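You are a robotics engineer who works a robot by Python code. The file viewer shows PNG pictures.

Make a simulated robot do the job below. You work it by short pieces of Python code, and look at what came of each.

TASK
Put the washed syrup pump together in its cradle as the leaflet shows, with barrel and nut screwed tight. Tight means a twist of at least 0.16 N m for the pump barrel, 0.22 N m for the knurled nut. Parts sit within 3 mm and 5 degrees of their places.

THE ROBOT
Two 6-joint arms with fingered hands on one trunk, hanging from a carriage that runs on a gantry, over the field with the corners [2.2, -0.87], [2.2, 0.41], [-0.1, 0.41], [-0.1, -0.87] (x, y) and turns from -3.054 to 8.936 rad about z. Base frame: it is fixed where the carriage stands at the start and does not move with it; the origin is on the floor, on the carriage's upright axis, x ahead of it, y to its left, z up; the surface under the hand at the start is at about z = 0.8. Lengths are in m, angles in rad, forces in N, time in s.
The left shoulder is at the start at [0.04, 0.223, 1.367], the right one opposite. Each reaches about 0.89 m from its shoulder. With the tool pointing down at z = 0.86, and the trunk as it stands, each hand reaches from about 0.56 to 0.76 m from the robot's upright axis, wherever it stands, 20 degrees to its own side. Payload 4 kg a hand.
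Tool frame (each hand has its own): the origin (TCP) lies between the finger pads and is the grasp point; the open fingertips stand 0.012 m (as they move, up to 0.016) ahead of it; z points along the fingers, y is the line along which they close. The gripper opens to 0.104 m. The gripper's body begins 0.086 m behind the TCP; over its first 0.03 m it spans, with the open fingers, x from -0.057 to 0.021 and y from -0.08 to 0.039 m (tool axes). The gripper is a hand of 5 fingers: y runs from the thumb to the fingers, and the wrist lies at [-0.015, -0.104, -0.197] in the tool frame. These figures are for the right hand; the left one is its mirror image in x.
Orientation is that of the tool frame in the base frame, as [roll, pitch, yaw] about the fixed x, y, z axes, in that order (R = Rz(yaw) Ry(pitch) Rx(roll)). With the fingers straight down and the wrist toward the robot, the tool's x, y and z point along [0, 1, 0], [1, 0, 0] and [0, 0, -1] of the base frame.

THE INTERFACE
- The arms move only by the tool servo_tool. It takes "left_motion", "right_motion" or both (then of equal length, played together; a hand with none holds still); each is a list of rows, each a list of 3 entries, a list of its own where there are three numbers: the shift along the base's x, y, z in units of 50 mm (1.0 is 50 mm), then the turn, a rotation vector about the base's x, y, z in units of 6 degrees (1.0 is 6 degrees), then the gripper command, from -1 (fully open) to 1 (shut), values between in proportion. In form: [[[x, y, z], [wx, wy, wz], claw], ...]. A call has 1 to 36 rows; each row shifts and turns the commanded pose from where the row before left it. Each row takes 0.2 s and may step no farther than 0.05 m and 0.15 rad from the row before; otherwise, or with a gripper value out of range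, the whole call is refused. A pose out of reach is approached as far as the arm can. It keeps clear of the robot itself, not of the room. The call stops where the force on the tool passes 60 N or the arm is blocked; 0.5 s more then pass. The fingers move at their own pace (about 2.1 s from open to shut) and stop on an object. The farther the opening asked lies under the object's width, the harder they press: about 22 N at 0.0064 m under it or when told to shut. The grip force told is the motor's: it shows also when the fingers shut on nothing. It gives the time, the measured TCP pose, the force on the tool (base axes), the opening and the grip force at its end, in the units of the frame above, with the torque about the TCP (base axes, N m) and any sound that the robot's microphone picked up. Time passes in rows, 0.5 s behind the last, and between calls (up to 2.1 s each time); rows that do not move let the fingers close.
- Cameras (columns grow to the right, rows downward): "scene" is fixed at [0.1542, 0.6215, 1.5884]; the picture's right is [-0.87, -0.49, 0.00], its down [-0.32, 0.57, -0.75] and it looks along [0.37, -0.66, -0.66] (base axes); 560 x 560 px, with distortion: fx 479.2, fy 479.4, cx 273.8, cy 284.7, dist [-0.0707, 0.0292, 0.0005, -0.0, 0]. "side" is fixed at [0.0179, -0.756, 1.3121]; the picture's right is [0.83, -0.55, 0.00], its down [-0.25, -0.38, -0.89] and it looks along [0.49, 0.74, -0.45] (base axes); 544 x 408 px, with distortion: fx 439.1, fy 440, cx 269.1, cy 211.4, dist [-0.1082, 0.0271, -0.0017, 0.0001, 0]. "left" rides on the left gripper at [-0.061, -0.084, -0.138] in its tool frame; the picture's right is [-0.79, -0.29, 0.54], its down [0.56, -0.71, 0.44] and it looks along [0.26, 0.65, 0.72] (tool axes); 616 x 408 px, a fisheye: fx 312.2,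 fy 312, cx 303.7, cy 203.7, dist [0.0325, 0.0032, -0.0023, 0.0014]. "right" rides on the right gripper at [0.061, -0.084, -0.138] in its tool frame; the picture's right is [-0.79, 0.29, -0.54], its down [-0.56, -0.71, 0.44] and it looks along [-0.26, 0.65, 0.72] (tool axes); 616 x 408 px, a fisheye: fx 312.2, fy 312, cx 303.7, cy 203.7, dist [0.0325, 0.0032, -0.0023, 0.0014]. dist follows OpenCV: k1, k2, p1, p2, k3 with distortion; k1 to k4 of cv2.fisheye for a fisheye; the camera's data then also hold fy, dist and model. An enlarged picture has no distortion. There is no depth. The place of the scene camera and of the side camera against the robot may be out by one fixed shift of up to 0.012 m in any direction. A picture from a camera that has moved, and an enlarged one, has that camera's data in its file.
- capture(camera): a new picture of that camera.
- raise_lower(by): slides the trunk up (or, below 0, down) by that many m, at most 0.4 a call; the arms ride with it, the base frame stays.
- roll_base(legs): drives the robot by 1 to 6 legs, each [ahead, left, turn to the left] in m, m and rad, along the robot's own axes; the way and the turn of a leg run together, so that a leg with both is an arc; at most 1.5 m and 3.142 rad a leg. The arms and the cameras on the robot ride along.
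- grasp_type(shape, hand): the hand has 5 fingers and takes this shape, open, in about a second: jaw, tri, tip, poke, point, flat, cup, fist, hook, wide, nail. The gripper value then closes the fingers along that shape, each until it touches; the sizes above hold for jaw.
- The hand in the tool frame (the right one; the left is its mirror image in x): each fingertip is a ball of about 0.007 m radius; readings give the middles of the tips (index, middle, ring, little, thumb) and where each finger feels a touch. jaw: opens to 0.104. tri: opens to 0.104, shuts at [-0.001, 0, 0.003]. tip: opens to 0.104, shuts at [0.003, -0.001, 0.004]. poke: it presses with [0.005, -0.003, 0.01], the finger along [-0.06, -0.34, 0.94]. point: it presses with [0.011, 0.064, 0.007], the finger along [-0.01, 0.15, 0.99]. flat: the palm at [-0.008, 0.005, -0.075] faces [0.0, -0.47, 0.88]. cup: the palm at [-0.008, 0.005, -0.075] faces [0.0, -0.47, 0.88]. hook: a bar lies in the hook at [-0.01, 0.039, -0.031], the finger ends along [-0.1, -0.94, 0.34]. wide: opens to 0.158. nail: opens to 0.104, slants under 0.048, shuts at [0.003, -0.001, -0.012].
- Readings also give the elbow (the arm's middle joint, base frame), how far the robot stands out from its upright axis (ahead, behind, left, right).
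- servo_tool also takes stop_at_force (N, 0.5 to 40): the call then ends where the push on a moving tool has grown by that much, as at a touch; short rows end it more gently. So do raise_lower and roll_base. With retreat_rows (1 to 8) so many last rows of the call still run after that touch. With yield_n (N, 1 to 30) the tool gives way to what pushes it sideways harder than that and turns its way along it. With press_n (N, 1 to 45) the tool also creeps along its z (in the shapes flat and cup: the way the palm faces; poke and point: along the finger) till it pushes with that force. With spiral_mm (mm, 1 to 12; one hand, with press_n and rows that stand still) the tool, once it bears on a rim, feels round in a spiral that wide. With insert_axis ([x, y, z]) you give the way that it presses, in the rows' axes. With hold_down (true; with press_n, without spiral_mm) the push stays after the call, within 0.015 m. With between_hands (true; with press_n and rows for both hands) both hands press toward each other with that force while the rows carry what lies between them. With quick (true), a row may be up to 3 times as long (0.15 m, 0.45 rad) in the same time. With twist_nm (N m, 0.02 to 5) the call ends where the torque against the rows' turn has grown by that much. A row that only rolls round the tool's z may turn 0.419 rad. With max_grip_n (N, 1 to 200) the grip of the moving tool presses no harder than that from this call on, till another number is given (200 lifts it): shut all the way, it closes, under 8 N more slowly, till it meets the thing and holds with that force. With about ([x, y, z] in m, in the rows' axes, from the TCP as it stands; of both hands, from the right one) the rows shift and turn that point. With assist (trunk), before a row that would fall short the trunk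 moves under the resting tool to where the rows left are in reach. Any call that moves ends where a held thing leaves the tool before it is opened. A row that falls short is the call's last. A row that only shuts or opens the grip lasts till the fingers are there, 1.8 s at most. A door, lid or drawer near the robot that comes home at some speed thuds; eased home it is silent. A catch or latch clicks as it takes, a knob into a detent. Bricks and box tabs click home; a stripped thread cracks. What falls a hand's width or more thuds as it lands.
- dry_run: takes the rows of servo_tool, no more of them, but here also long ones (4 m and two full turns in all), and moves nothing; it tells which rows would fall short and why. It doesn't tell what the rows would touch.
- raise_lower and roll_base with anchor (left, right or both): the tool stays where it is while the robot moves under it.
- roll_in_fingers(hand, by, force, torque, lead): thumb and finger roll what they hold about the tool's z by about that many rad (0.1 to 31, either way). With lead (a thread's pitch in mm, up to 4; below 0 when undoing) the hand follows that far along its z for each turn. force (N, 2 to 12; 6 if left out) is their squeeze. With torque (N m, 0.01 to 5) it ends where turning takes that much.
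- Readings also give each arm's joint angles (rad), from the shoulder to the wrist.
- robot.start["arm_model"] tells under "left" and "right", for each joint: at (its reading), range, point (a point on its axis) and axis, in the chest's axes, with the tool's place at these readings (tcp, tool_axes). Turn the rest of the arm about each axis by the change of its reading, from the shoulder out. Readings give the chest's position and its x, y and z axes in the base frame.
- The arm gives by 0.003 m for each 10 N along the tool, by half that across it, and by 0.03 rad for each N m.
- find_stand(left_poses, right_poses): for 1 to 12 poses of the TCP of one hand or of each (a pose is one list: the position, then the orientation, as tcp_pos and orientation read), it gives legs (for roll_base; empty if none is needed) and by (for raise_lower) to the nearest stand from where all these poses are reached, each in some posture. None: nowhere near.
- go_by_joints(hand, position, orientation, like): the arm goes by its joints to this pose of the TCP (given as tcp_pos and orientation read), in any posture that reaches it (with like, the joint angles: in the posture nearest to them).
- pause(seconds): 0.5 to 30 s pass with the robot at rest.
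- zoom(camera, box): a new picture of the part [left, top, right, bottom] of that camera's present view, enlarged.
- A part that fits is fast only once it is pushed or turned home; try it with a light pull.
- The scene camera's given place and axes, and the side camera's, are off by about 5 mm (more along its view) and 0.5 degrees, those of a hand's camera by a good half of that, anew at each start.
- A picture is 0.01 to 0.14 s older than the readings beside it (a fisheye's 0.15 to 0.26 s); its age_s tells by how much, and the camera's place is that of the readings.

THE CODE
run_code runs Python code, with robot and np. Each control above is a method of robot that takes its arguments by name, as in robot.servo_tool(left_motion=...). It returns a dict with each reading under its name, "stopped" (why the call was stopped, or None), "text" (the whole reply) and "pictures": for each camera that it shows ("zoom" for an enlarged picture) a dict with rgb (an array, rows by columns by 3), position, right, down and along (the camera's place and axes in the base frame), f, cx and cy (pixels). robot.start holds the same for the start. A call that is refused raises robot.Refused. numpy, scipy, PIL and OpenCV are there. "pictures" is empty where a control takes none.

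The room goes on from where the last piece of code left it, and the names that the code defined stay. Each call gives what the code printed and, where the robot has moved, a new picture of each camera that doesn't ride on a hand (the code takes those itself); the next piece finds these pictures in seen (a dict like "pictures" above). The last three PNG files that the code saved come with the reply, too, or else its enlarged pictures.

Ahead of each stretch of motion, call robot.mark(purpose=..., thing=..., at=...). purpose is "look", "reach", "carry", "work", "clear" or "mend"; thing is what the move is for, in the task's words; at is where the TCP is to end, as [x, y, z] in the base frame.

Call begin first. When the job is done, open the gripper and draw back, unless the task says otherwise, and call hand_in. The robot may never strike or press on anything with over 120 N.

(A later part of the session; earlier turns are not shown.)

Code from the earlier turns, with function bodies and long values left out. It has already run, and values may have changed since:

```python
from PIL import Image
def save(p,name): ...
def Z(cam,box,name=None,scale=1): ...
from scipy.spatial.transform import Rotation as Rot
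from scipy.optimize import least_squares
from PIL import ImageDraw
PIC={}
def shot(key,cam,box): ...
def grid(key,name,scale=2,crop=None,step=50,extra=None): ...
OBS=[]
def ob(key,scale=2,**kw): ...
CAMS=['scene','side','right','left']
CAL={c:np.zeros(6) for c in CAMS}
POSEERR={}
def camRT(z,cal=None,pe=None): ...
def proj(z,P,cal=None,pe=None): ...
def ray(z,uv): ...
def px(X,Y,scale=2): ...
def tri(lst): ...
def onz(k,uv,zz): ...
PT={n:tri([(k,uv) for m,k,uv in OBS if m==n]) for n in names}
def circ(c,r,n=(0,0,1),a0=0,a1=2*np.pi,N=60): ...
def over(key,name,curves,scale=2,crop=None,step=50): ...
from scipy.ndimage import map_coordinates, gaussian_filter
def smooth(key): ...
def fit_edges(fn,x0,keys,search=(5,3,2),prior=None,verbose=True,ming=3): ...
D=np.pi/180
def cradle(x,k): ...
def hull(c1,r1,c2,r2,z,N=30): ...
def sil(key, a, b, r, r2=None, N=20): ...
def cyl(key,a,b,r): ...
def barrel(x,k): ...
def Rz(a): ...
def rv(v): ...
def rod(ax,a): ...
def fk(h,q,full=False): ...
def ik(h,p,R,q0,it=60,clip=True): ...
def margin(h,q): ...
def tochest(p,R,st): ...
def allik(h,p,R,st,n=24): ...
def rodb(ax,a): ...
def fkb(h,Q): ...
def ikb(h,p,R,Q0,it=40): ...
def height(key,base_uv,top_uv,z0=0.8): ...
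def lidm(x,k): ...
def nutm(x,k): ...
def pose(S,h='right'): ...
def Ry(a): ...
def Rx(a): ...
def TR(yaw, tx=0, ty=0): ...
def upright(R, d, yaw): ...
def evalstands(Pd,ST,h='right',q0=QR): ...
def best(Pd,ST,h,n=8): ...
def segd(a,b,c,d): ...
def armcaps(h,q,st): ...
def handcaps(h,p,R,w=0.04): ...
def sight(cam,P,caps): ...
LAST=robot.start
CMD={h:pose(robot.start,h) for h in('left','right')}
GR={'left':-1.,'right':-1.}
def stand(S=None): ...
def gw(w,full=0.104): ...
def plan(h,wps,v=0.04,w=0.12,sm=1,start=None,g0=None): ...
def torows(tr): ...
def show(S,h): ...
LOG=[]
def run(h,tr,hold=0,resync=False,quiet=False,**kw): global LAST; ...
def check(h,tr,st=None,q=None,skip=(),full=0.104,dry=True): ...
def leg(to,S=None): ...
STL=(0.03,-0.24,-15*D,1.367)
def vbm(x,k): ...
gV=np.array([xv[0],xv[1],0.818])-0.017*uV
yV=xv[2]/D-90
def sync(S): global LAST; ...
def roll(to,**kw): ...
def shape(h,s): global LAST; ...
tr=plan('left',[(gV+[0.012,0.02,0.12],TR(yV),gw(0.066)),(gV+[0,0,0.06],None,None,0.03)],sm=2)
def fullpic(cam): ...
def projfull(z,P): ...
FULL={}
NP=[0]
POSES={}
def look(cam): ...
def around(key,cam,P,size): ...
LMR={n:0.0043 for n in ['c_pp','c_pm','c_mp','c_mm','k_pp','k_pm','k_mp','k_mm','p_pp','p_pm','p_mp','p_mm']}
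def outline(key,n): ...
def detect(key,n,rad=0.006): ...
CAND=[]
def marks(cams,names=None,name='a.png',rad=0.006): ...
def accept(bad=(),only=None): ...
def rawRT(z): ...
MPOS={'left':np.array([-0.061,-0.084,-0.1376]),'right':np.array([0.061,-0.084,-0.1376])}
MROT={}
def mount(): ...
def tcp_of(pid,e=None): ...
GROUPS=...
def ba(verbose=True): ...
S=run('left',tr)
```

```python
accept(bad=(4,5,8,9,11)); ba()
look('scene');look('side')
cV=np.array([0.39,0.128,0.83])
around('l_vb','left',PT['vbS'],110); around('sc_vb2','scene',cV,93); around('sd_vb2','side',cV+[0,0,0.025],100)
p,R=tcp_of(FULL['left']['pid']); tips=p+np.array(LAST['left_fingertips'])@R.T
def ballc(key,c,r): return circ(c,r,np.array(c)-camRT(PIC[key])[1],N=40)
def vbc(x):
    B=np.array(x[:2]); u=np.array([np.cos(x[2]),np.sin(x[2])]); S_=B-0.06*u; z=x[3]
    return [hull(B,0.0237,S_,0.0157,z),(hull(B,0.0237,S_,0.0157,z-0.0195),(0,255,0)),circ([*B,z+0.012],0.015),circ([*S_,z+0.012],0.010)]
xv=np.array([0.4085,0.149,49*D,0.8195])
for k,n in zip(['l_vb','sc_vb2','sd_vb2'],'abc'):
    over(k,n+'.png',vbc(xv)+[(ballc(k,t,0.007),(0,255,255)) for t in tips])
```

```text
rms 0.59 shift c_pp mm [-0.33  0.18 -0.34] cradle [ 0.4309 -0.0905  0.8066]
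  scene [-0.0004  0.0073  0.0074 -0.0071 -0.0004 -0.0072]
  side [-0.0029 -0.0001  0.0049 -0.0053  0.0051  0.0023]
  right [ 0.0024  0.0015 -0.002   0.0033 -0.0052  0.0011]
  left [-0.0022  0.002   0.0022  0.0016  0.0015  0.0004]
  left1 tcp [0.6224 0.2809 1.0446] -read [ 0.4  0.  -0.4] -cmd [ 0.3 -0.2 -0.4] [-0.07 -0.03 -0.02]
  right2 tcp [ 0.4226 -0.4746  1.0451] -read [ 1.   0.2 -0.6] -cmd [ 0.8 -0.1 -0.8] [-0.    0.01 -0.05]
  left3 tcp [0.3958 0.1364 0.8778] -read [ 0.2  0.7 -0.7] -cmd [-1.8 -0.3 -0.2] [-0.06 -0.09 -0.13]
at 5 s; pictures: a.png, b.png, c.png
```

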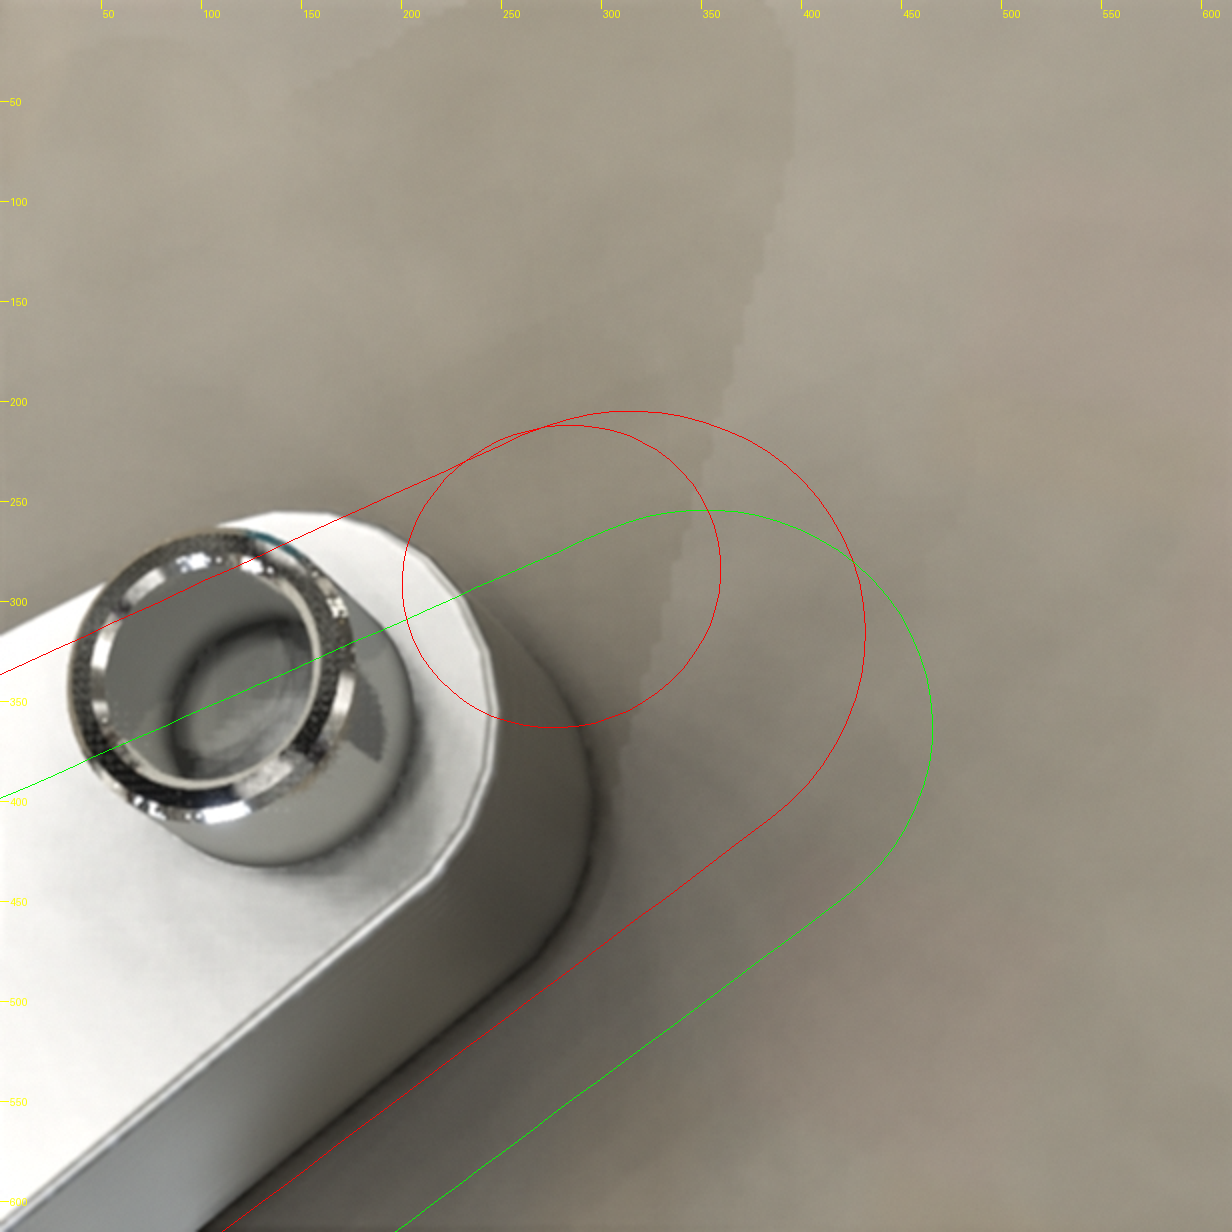

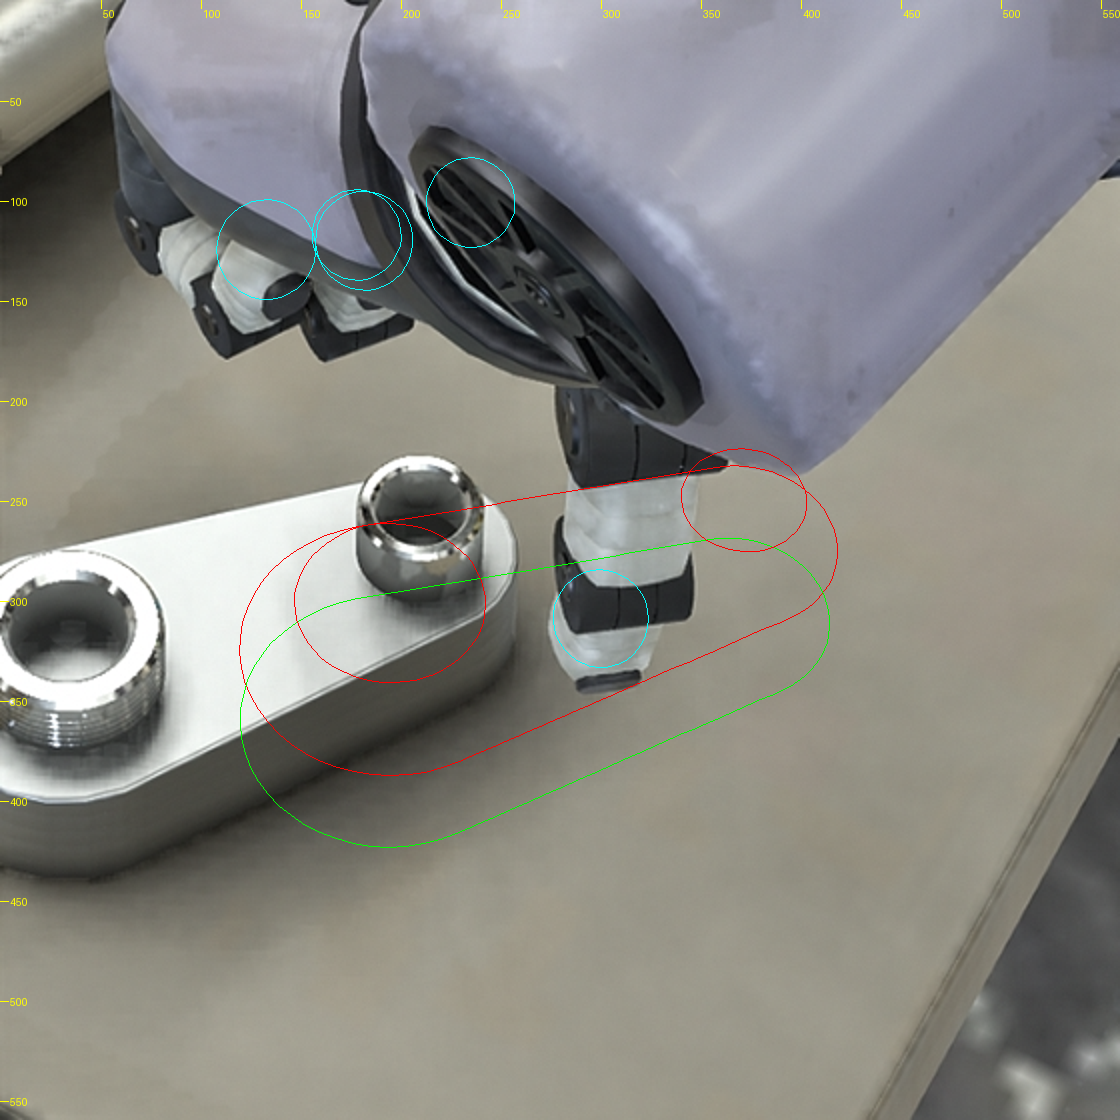

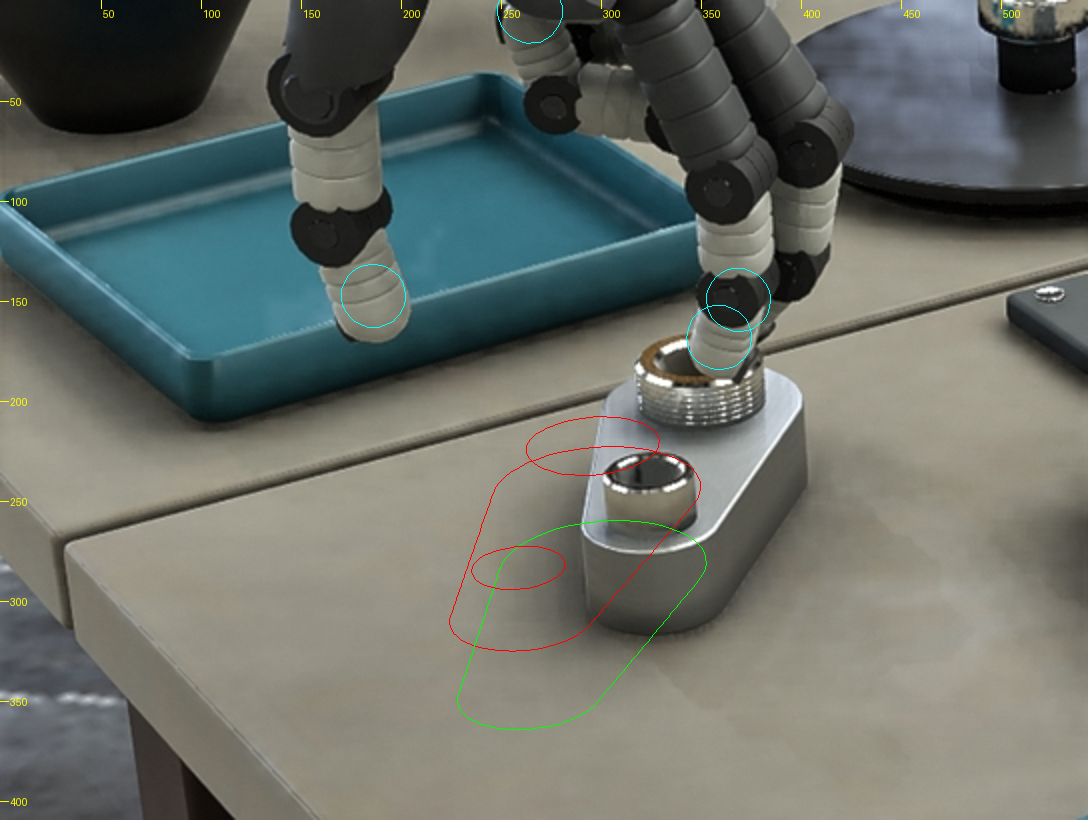

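```python
Sx=tri([('l_vb',px(212,676)),('sc_vb2',px(420,505)),('sd_vb2',px(649,471))]); Bx=tri([('sc_vb2',px(68,626)),('sd_vb2',px(699,361))]); print(Sx,Bx,np.linalg.norm(Sx-Bx))
around('sc_vb2','scene',(Sx+Bx)/2,93); around('sd_vb2','side',(Sx+Bx)/2,92); around('l_vb','left',(Sx*2+Bx)/3,140)
def vbm2(x,k):
    B=np.array(x[:2]); u=np.array([np.cos(x[2]),np.sin(x[2])]); S_=B-0.06*u; z=x[3]; H=hull(B,x[4],S_,x[5],z)
    return [H[:30],H[30:58],H[58:88],H[88:],circ([*S_,z+x[6]-0.0005],0.010),circ([*B,z+x[6]-0.0005],0.015)]+sil(k,[*S_,z+0.002],[*S_,z+0.009],0.010,N=8)
a=np.arctan2(*(Bx-Sx)[[1,0]])
xv=fit_edges(vbm2,[Bx[0],Bx[1],a,Sx[2]-0.012,0.0237,0.0157,0.012],['l_vb','sc_vb2','sd_vb2'],search=(6,4,3,2)); print(xv[2]/D)
over('l_vb','a.png',vbc(xv),scale=1.5); over('sc_vb2','b.png',vbc(xv),scale=1.8)
A=np.asarray(robot.start['pictures']['side']['rgb']).astype(float);B=np.asarray(FULL['side']['rgb']).astype(float)
A2=np.asarray(robot.start['pictures']['scene']['rgb']).astype(float);B2=np.asarray(FULL['scene']['rgb']).astype(float)
M=np.zeros((560,1104,3)); M[:408,:544]=np.abs(A-B); M[:,544:]=np.abs(A2-B2); Image.fromarray(np.clip(M*2,0,255).astype(np.uint8)).save('c.png')
```

```text
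[0.4061 0.1224 0.8286] [0.45   0.1776 0.8306] 0.07061897749983222
fit [0.4499 0.178  0.9169 0.8189 0.0236 0.0158 0.0122] med res 0.28 494
52.53461421914807
at 5 s; pictures: a.png, b.png, c.png
```

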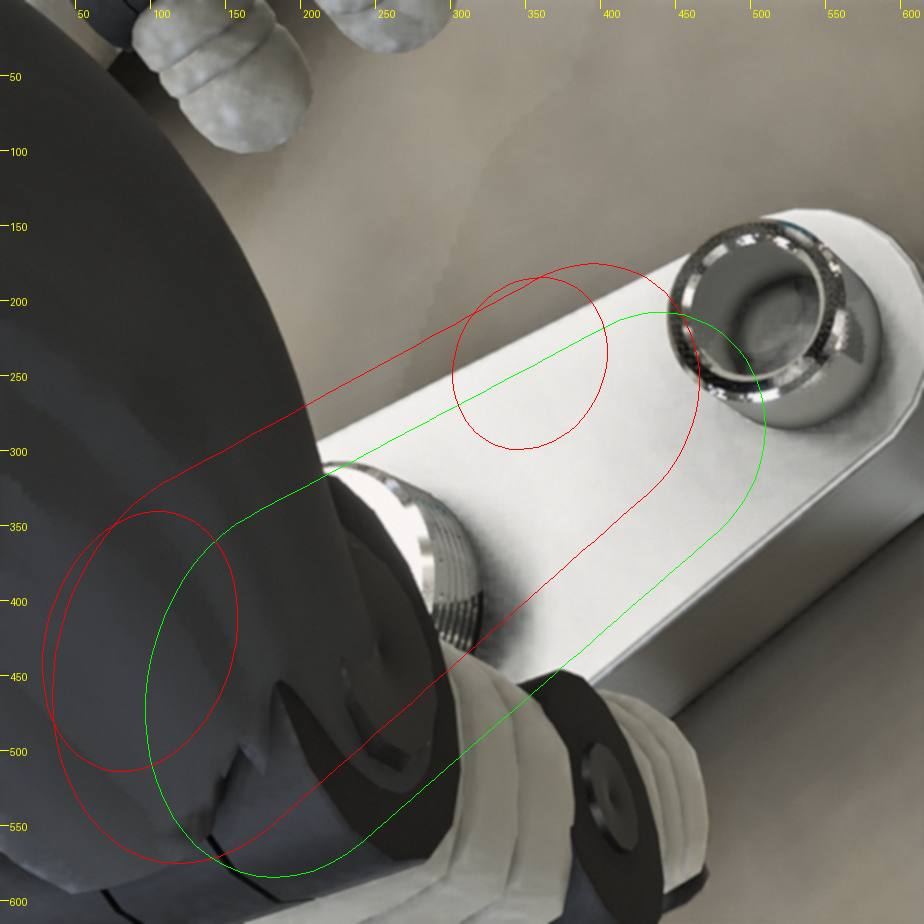

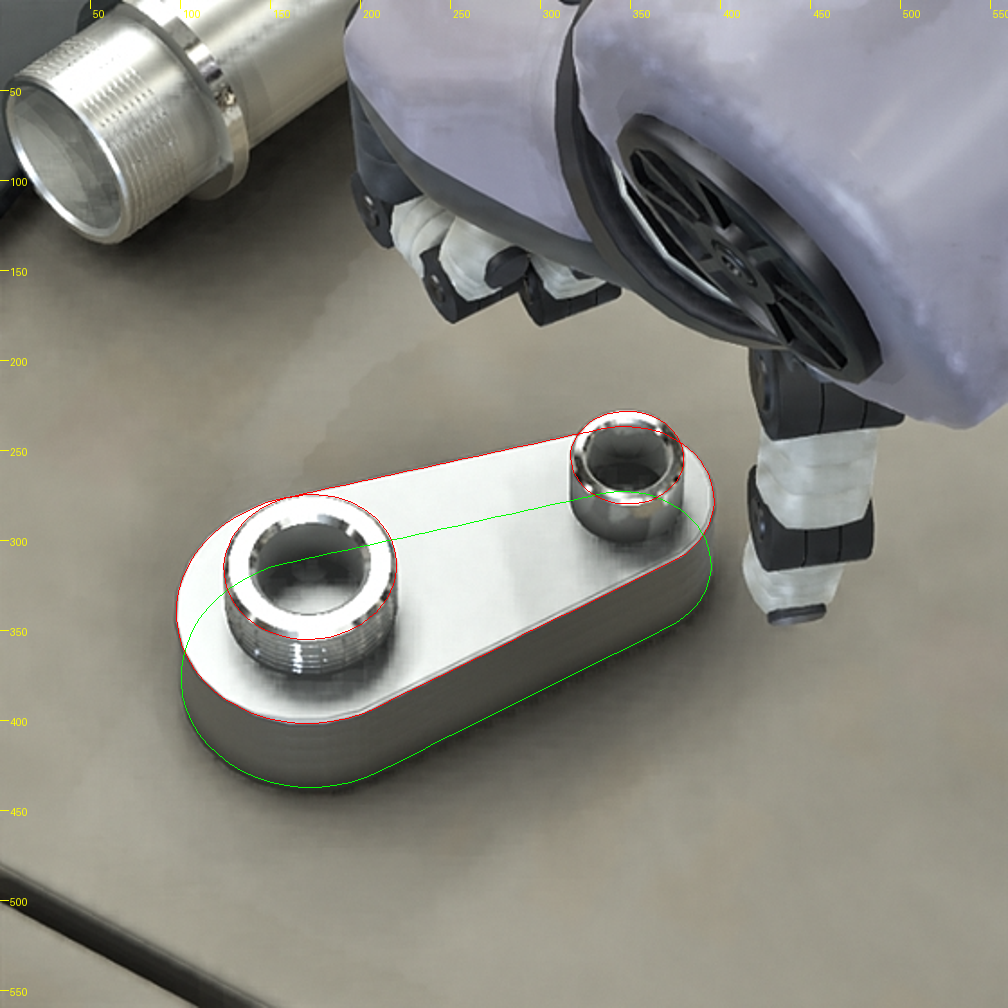

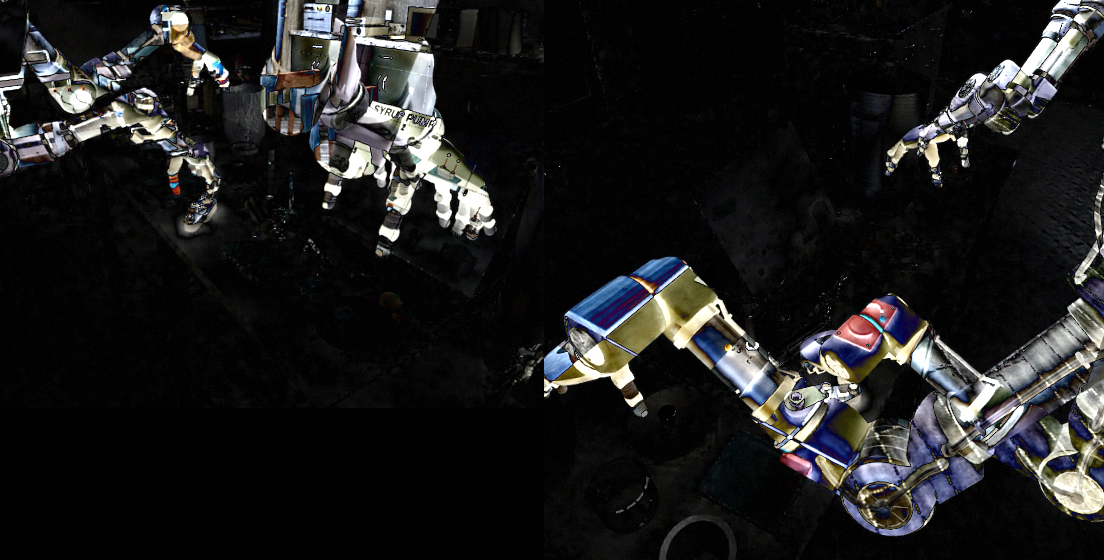

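```python
print([ (k,PIC[k]['age_s']) for k in ['l_vb','sc_vb2','sd_vb2']])
S=robot.pause(seconds=0.5); LAST=S; show(S,'left')
marks(['left'],names=['c_pp','c_pm','c_mp','c_mm','p_pp','red'],name='c.png'); look('scene');look('side')
around('sc_vb2','scene',(Sx+Bx)/2,93); around('sd_vb2','side',(Sx+Bx)/2,92); around('l_vb','left',(Sx*2+Bx)/3,140)
accept(); ba()
over('l_vb','a.png',vbc(xv),scale=1.5); over('sc_vb2','b.png',vbc(xv),scale=1.8)
```

```text
[('l_vb', 0.228), ('sc_vb2', 0.128), ('sd_vb2', 0.128)]
t=5.5 left p [0.3958 0.1357 0.8788] err mm [-1.8 -0.9  0.8] deg [-0.06 -0.07 -0.11] F [0.0, -0.9, 0.5] T [-0.01, 0.01, 0.0] w 0.0668 ff 0.1 stopped None
    ['left_mean force: [-0.09, 0.24, 0.19]']
rms 0.58 shift c_pp mm [ 0.09  0.29 -0.09] cradle [ 0.431  -0.0903  0.8065]
  scene [-0.0008  0.0074  0.0068 -0.0071 -0.0002 -0.0072]
  side [-0.0031 -0.0001  0.0047 -0.0053  0.0052  0.0023]
  right [ 0.0024  0.0014 -0.0021  0.0033 -0.0053  0.0013]
  left [-0.0024  0.0021  0.0023  0.0017  0.0012  0.0004]
  right2 tcp [ 0.4225 -0.4746  1.0451] -read [ 0.9  0.2 -0.6] -cmd [ 0.7 -0.1 -0.8] [ 0.    0.02 -0.05]
  left3 tcp [0.3955 0.1365 0.8779] -read [-0.1  0.8 -0.6] -cmd [-2.  -0.1 -0.1] [-0.06 -0.08 -0.14]
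  left4 tcp [0.3962 0.1362 0.8781] -read [ 0.4  0.5 -0.7] -cmd [-1.4 -0.4  0.1] [-0.06 -0.1  -0.09]
at 6 s; pictures: scene, side, c.png, a.png, b.png
```

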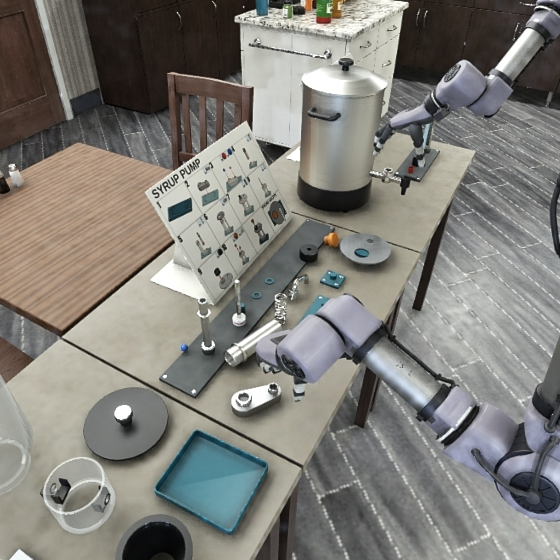

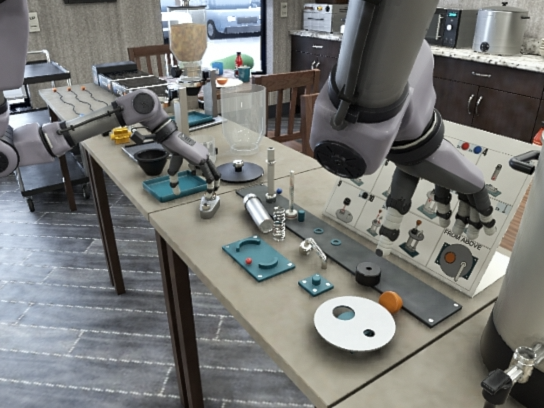

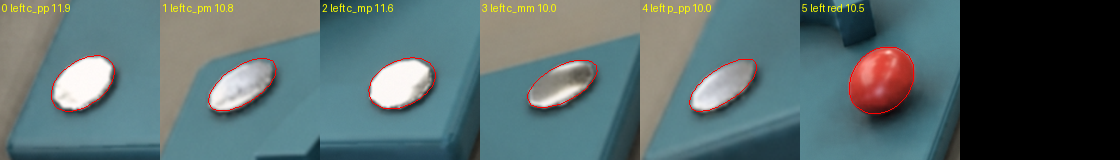

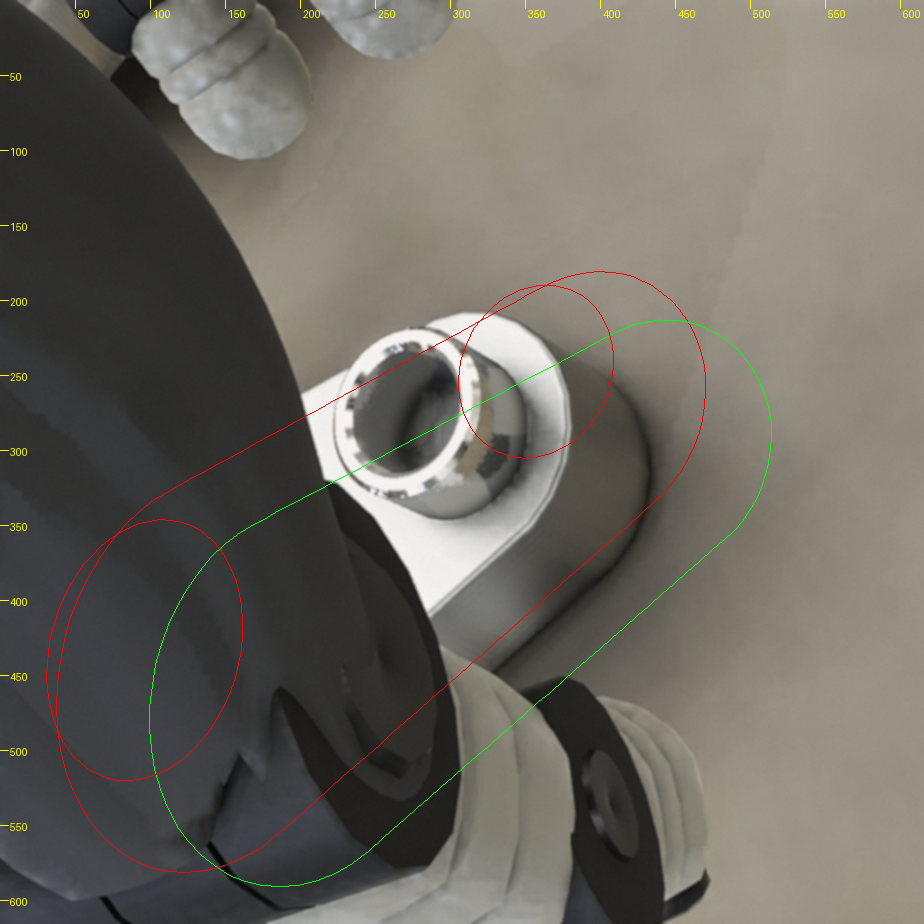

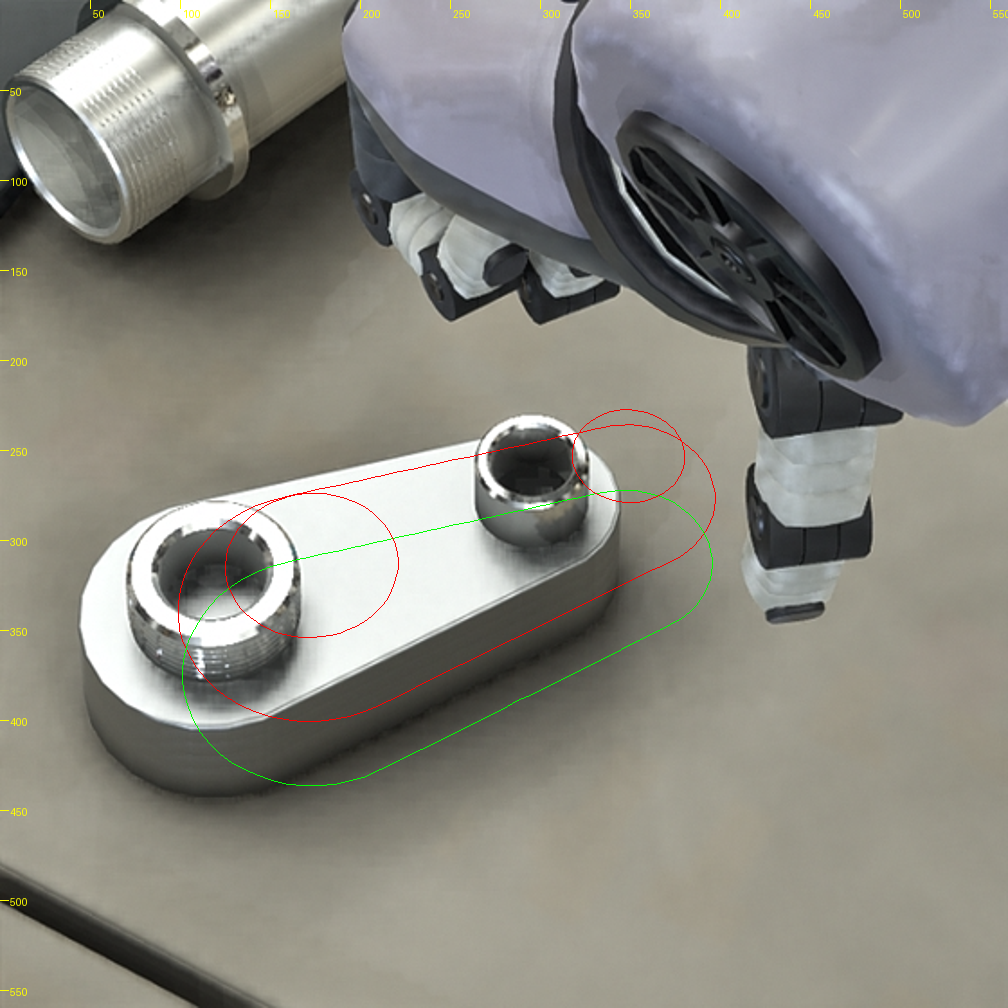

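```python
Sx=onz('sc_vb2',px(532,462,1.8),0.831); Bx=onz('sc_vb2',px(214,574,1.8),0.831); a=np.arctan2(*(Bx-Sx)[[1,0]]); print(Sx,Bx,onz('l_vb',px(409,411,1.5),0.831))
xv=fit_edges(vbm2,[Bx[0],Bx[1],a,0.819,0.0237,0.0157,0.012],['l_vb','sc_vb2','sd_vb2'],search=(6,4,3,2)); print(xv[2]/D)
over('l_vb','a.png',vbc(xv),scale=1.5); over('sd_vb2','b.png',vbc(xv),scale=1.8)
uV=np.array([np.cos(xv[2]),np.sin(xv[2]),0]); gV=np.array([xv[0],xv[1],0.8155])-0.017*uV; yV=xv[2]/D-90; print(gV,yV)
tr=plan('left',[(gV+[-0.004,-0.004,0.05],TR(yV),None,0.03),(gV+[0,0,0.03],None,None,0.02),(gV,None,None,0.015)],sm=2); q=check('left',tr)
```

```text
[0.4273 0.1402 0.831 ] [0.4633 0.1883 0.831 ] [0.427  0.1401 0.831 ]
fit [0.4641 0.1877 0.9198 0.8187 0.0236 0.0156 0.0124] med res 0.27 602
52.70199290892401
[0.4538 0.1742 0.8155] -37.29800709107599
rows 8 margin 0.40 sv 0.088 ikerr 0.0000 dq 0.07 q [-0.1   0.3   0.    1.76  0.65 -1.1  -0.59] {'barrel': (0.038, 'ix1', 6), 'table': (0.034, 'lit', 8)}
  dry: every row is in reach
left fingertips at the last pose, as now bent (base frame): [[0.479, 0.143, 0.811], [0.491, 0.158, 0.811], [0.463, 0.199, 0.87], [0.471, 0.213, 0.877], [0.42, 0.199, 0.812]]
at 6 s; pictures: scene, side, a.png, b.png
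```

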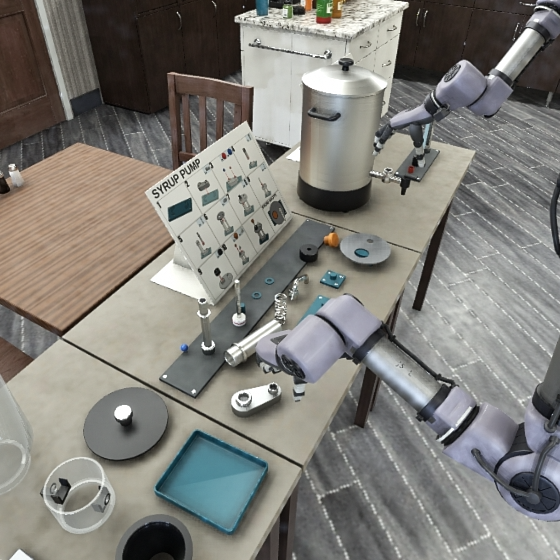

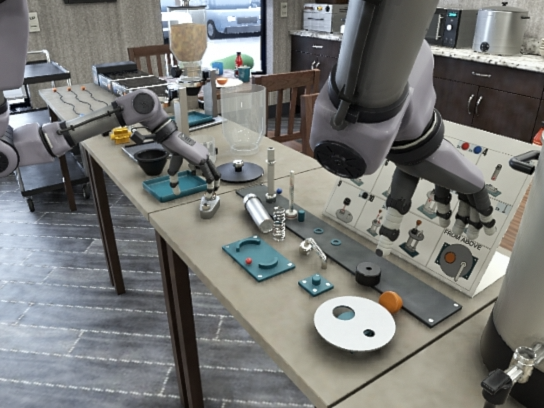

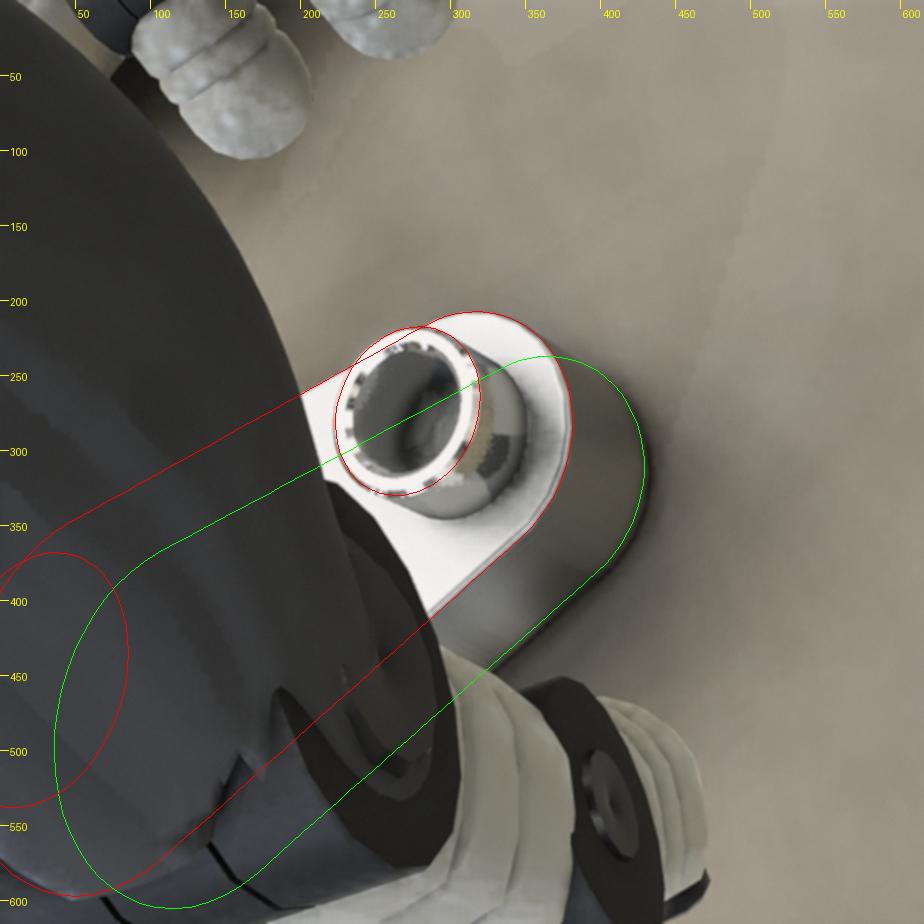

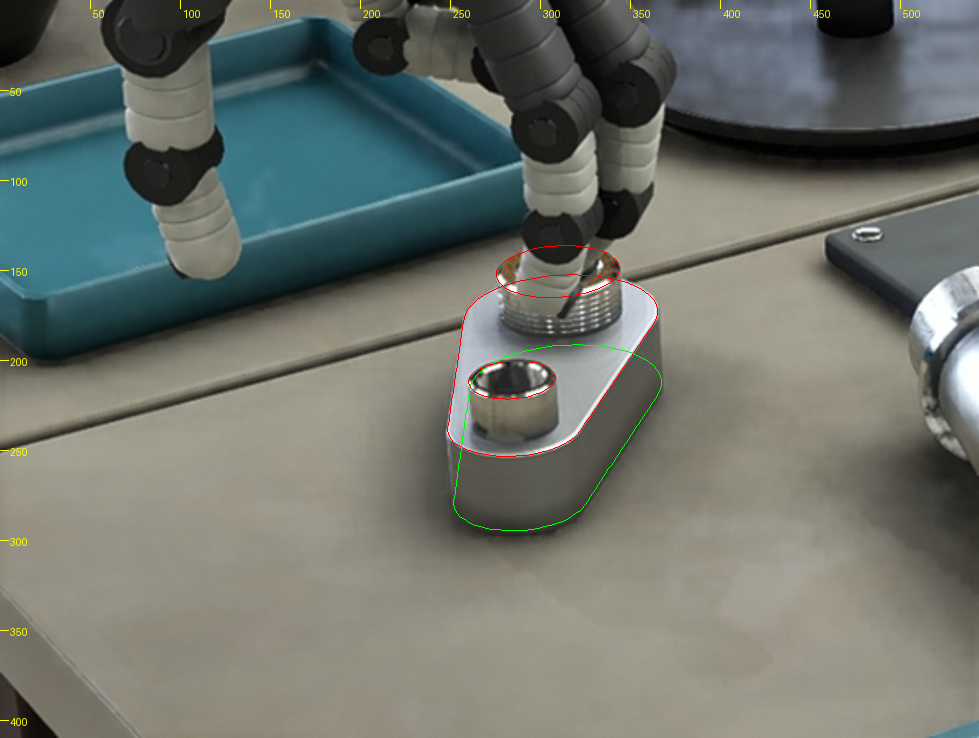

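```python
def adopt(h): CMD[h]=tcp_of(FULL[h]['pid'])
adopt('left')
def grip(h,g,n=1,**kw):
    p,R=CMD[h]; return run(h,[(p,R,GR[h])]+[(p,R,g)]*n,**kw)
robot.mark(purpose='reach',thing='valve body',at=gV.tolist())
tr=plan('left',[(gV+[-0.004,-0.004,0.05],TR(yV),None,0.03),(gV+[0,0,0.03],None,None,0.02),(gV,None,None,0.015)],sm=2)
S=run('left',tr)
look('scene'); around('sc_vb2','scene',gV,93); look('side'); around('sd_vb2','side',gV,92)
over('sd_vb2','a.png',vbc(xv),scale=1.6); over('sc_vb2','b.png',vbc(xv),scale=1.4)
```

```text
t=7.5 left p [0.4526 0.1728 0.8154] err mm [-1.2 -1.4 -0.1] deg [-0.12  0.13 -0.16] F [1.1, -0.3, -0.2] T [0.03, 0.03, 0.0] w 0.0668 ff 0.0 stopped None
    ["left joints allow a turn about the tool's z of: [1.571, -3.142]"]
at 8 s; pictures: scene, side, a.png, b.png
```

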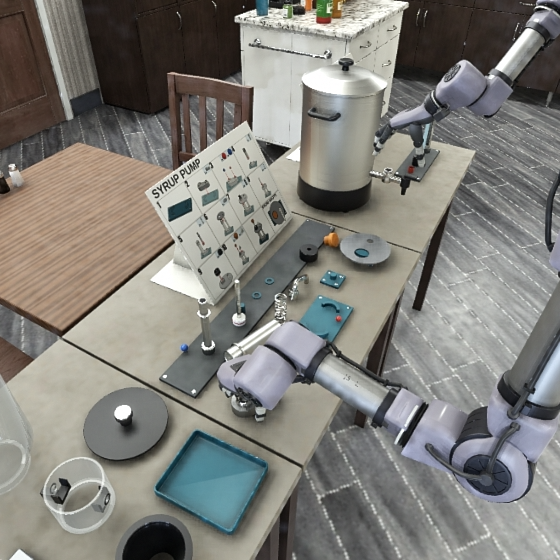

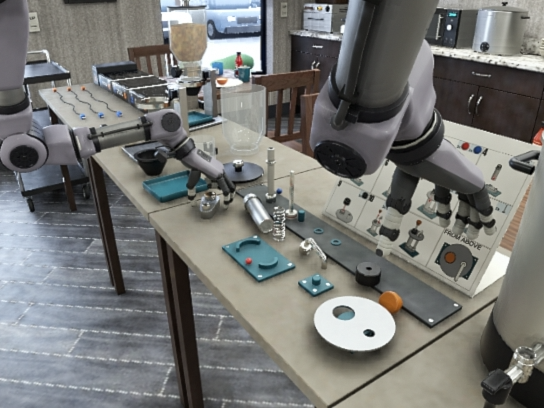

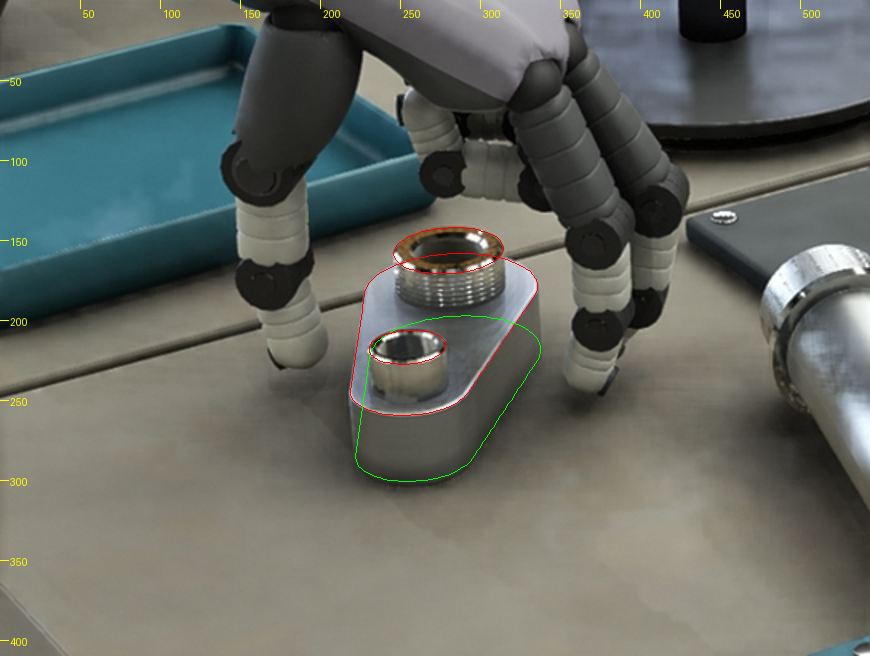

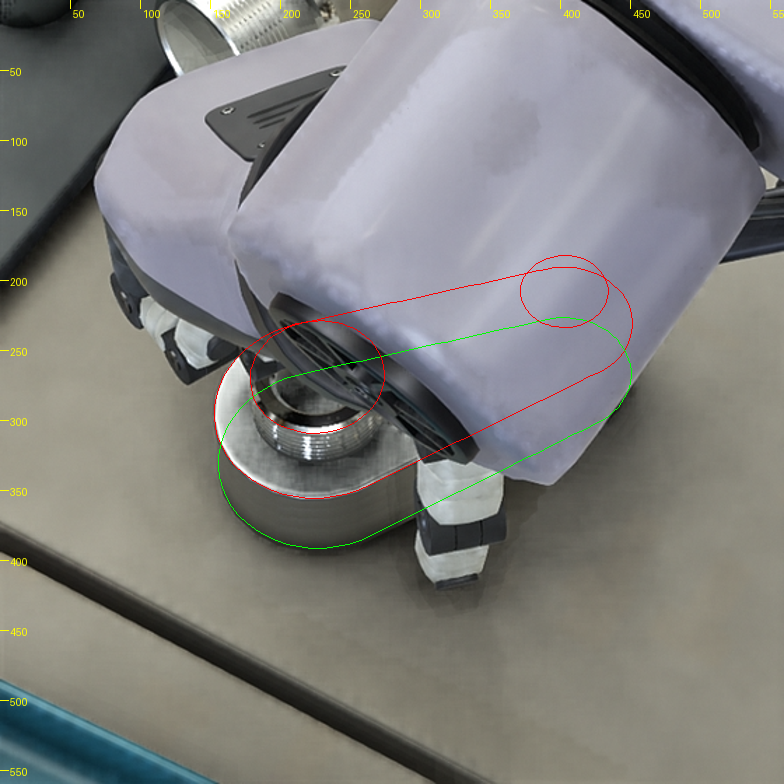

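```python
S=grip('left',1.0); print(S['text'])
def carrypose(p,R,stto):
    pc,Rc=tochest(p,R,stto); st=stand(); return Rz(st[2])@pc+[st[0],st[1],st[3]],Rz(st[2])@Rc
pc,Rc=carrypose([0.433,-0.078,0.875],TR(0),STL); print(pc)
tr=plan('left',[(gV+[-0.003,0,0.03],None,None,0.015),(pc,Rc,None,0.03)],sm=2); q=check('left',tr)
```

```text
t=10.3 left p [0.4555 0.1742 0.8155] err mm [ 1.7 -0.   0. ] deg [-0.12  0.13 -0.16] F [-0.6, -1.3, -0.2] T [0.0, 0.01, 0.01] w 0.0345 ff 21.5 stopped None
    ["left joints allow a turn about the tool's z of: [1.571, -3.142]", 'left_mean force: [0.2, -0.59, 0.08]', 'left_touch: [[-0.0065, 0.0189, 0.004], [0.0107, 0.0219, 0.0039], -, -, [0.0007, -0.0234, 0.0028]]']
clock: 10.3
left_tcp_pos: [0.4555, 0.1742, 0.8155]
left_orientation: [-3.141, 0.003, 0.917]
left_force: [-0.6, -1.3, -0.2]
left_mean force: [0.2, -0.59, 0.08]
left_torque: [0.0, 0.01, 0.01]
left_width: 0.0345
left_finger_force: 21.5
left_shape: tri
left_fingertips: [[-0.0081, 0.0246, 0.0042], [0.0097, 0.0258, 0.0036], [0.0269, -0.0058, -0.0654], [0.0425, -0.0084, -0.0696], [-0.0003, -0.028, 0.0025]]
left_touch: [[-0.0065, 0.0189, 0.004], [0.0107, 0.0219, 0.0039], -, -, [0.0007, -0.0234, 0.0028]]
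left_joint angles: [-0.093, 0.304, 0.0, 1.752, 0.651, -1.101, -0.595]
left_elbow: [0.0631, 0.2253, 1.038]
right_tcp_pos: [0.4216, -0.4748, 1.0457]
right_orientation: [3.141, 0.0, 1.5]
right_force: [0.2, 0.5, 0.0]
right_mean force: [-0.02, 0.02, -0.28]
right_torque: [-0.04, -0.01, 0.02]
right_width: 0.1037
right_finger_force: 0.1
right_shape: jaw
right_fingertips: [[0.0101, 0.0577, 0.0022], [-0.0101, 0.059, 0.0039], [-0.0312, 0.0597, 0.0001], [-0.0549, 0.0552, -0.018], [0.0003, -0.0596, 0.0019]]
right_joint angles: [-0.833, 2.056, 0.0, 2.232, 0.141, -0.623, 1.943]
right_elbow: [0.1397, -0.6382, 1.4515]
left joints allow a turn about the tool's z of: [1.571, -3.142]
trunk travel left (down, up): [-0.7, 0.1]
robot x, y, heading: [-0.0013, -0.102, -0.073]
stands out: [0.525, 0.094, 0.424, 0.609]
chest position: [-0.0002, -0.0998, 1.367]
chest axes: [[0.9973, -0.0733, 0.0], [0.0733, 0.9973, -0.0001], [0.0, 0.0001, 1.0]]
[0.3652 0.135  0.875 ]
rows 12 margin 0.22 sv 0.099 ikerr 0.0000 dq 0.12 q [-0.38 -0.18  0.    2.14 -0.28 -1.11  0.18] {'barrel': (0.051, 'ix0', 0), 'table': (0.034, 'lit', 0)}
  dry: every row is in reach
left fingertips at the last pose, as now bent (base frame): [[0.391, 0.131, 0.871], [0.389, 0.149, 0.871], [0.355, 0.16, 0.94], [0.35, 0.175, 0.945], [0.338, 0.129, 0.872]]
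at 10 s; pictures: scene, side
```

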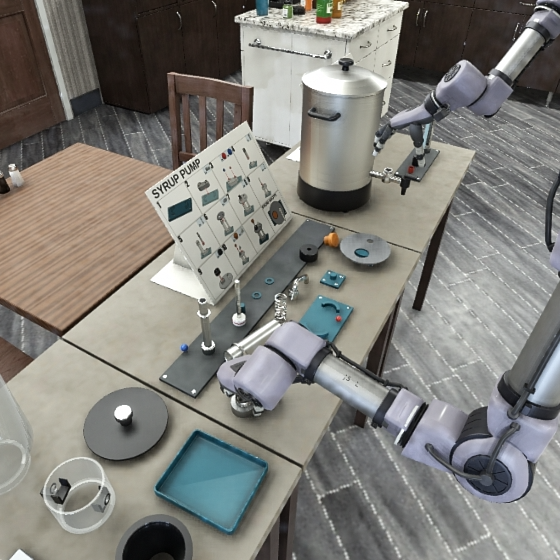

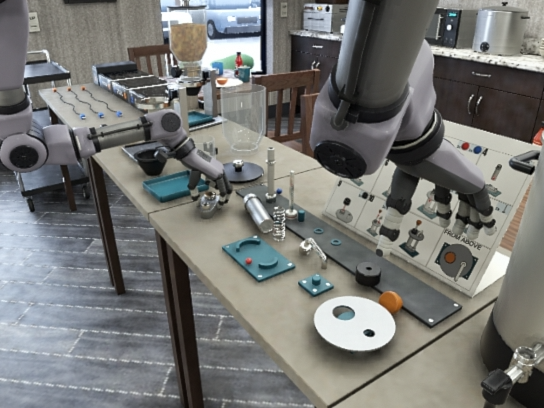

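```python
robot.mark(purpose='carry',thing='valve body',at=[0.431,-0.081,0.8215])
S=run('left',tr)
if not S['stopped'] and S['left_width']>0.03:
    S=roll(STL); print(S['left_width'],S['left_force'])
    marks(['left'],name='c.png'); save(FULL['left'],'b.png')
```

```text
t=12.9 left p [0.3652 0.1361 0.8763] err mm [-0.   1.1  1.3] deg [-0.33  0.2  -0.09] F [0.0, -0.5, -4.2] T [0.04, -0.02, 0.0] w 0.0337 ff 21.9 stopped None
    ["left joints allow a turn about the tool's z of: [2.094, 0.0]", 'left_touch: [[-0.0069, 0.0193, 0.0032], [0.0117, 0.0209, 0.0038], -, -, [0.0002, -0.0229, 0.0031]]']
base [0.0327, -0.2381, -0.261] [0.0289, -0.2389, 1.3667] [[0.9659, -0.2589, -0.0001], [0.2589, 0.9659, -0.0002], [0.0002, 0.0002, 1.0]] None [ 0.4338 -0.0765  0.8749] [ 0.3751 -0.6859  1.0449]
0.0337 [0.2, -0.6, -3.8]
at 14 s; pictures: scene, side, c.png, b.png
```

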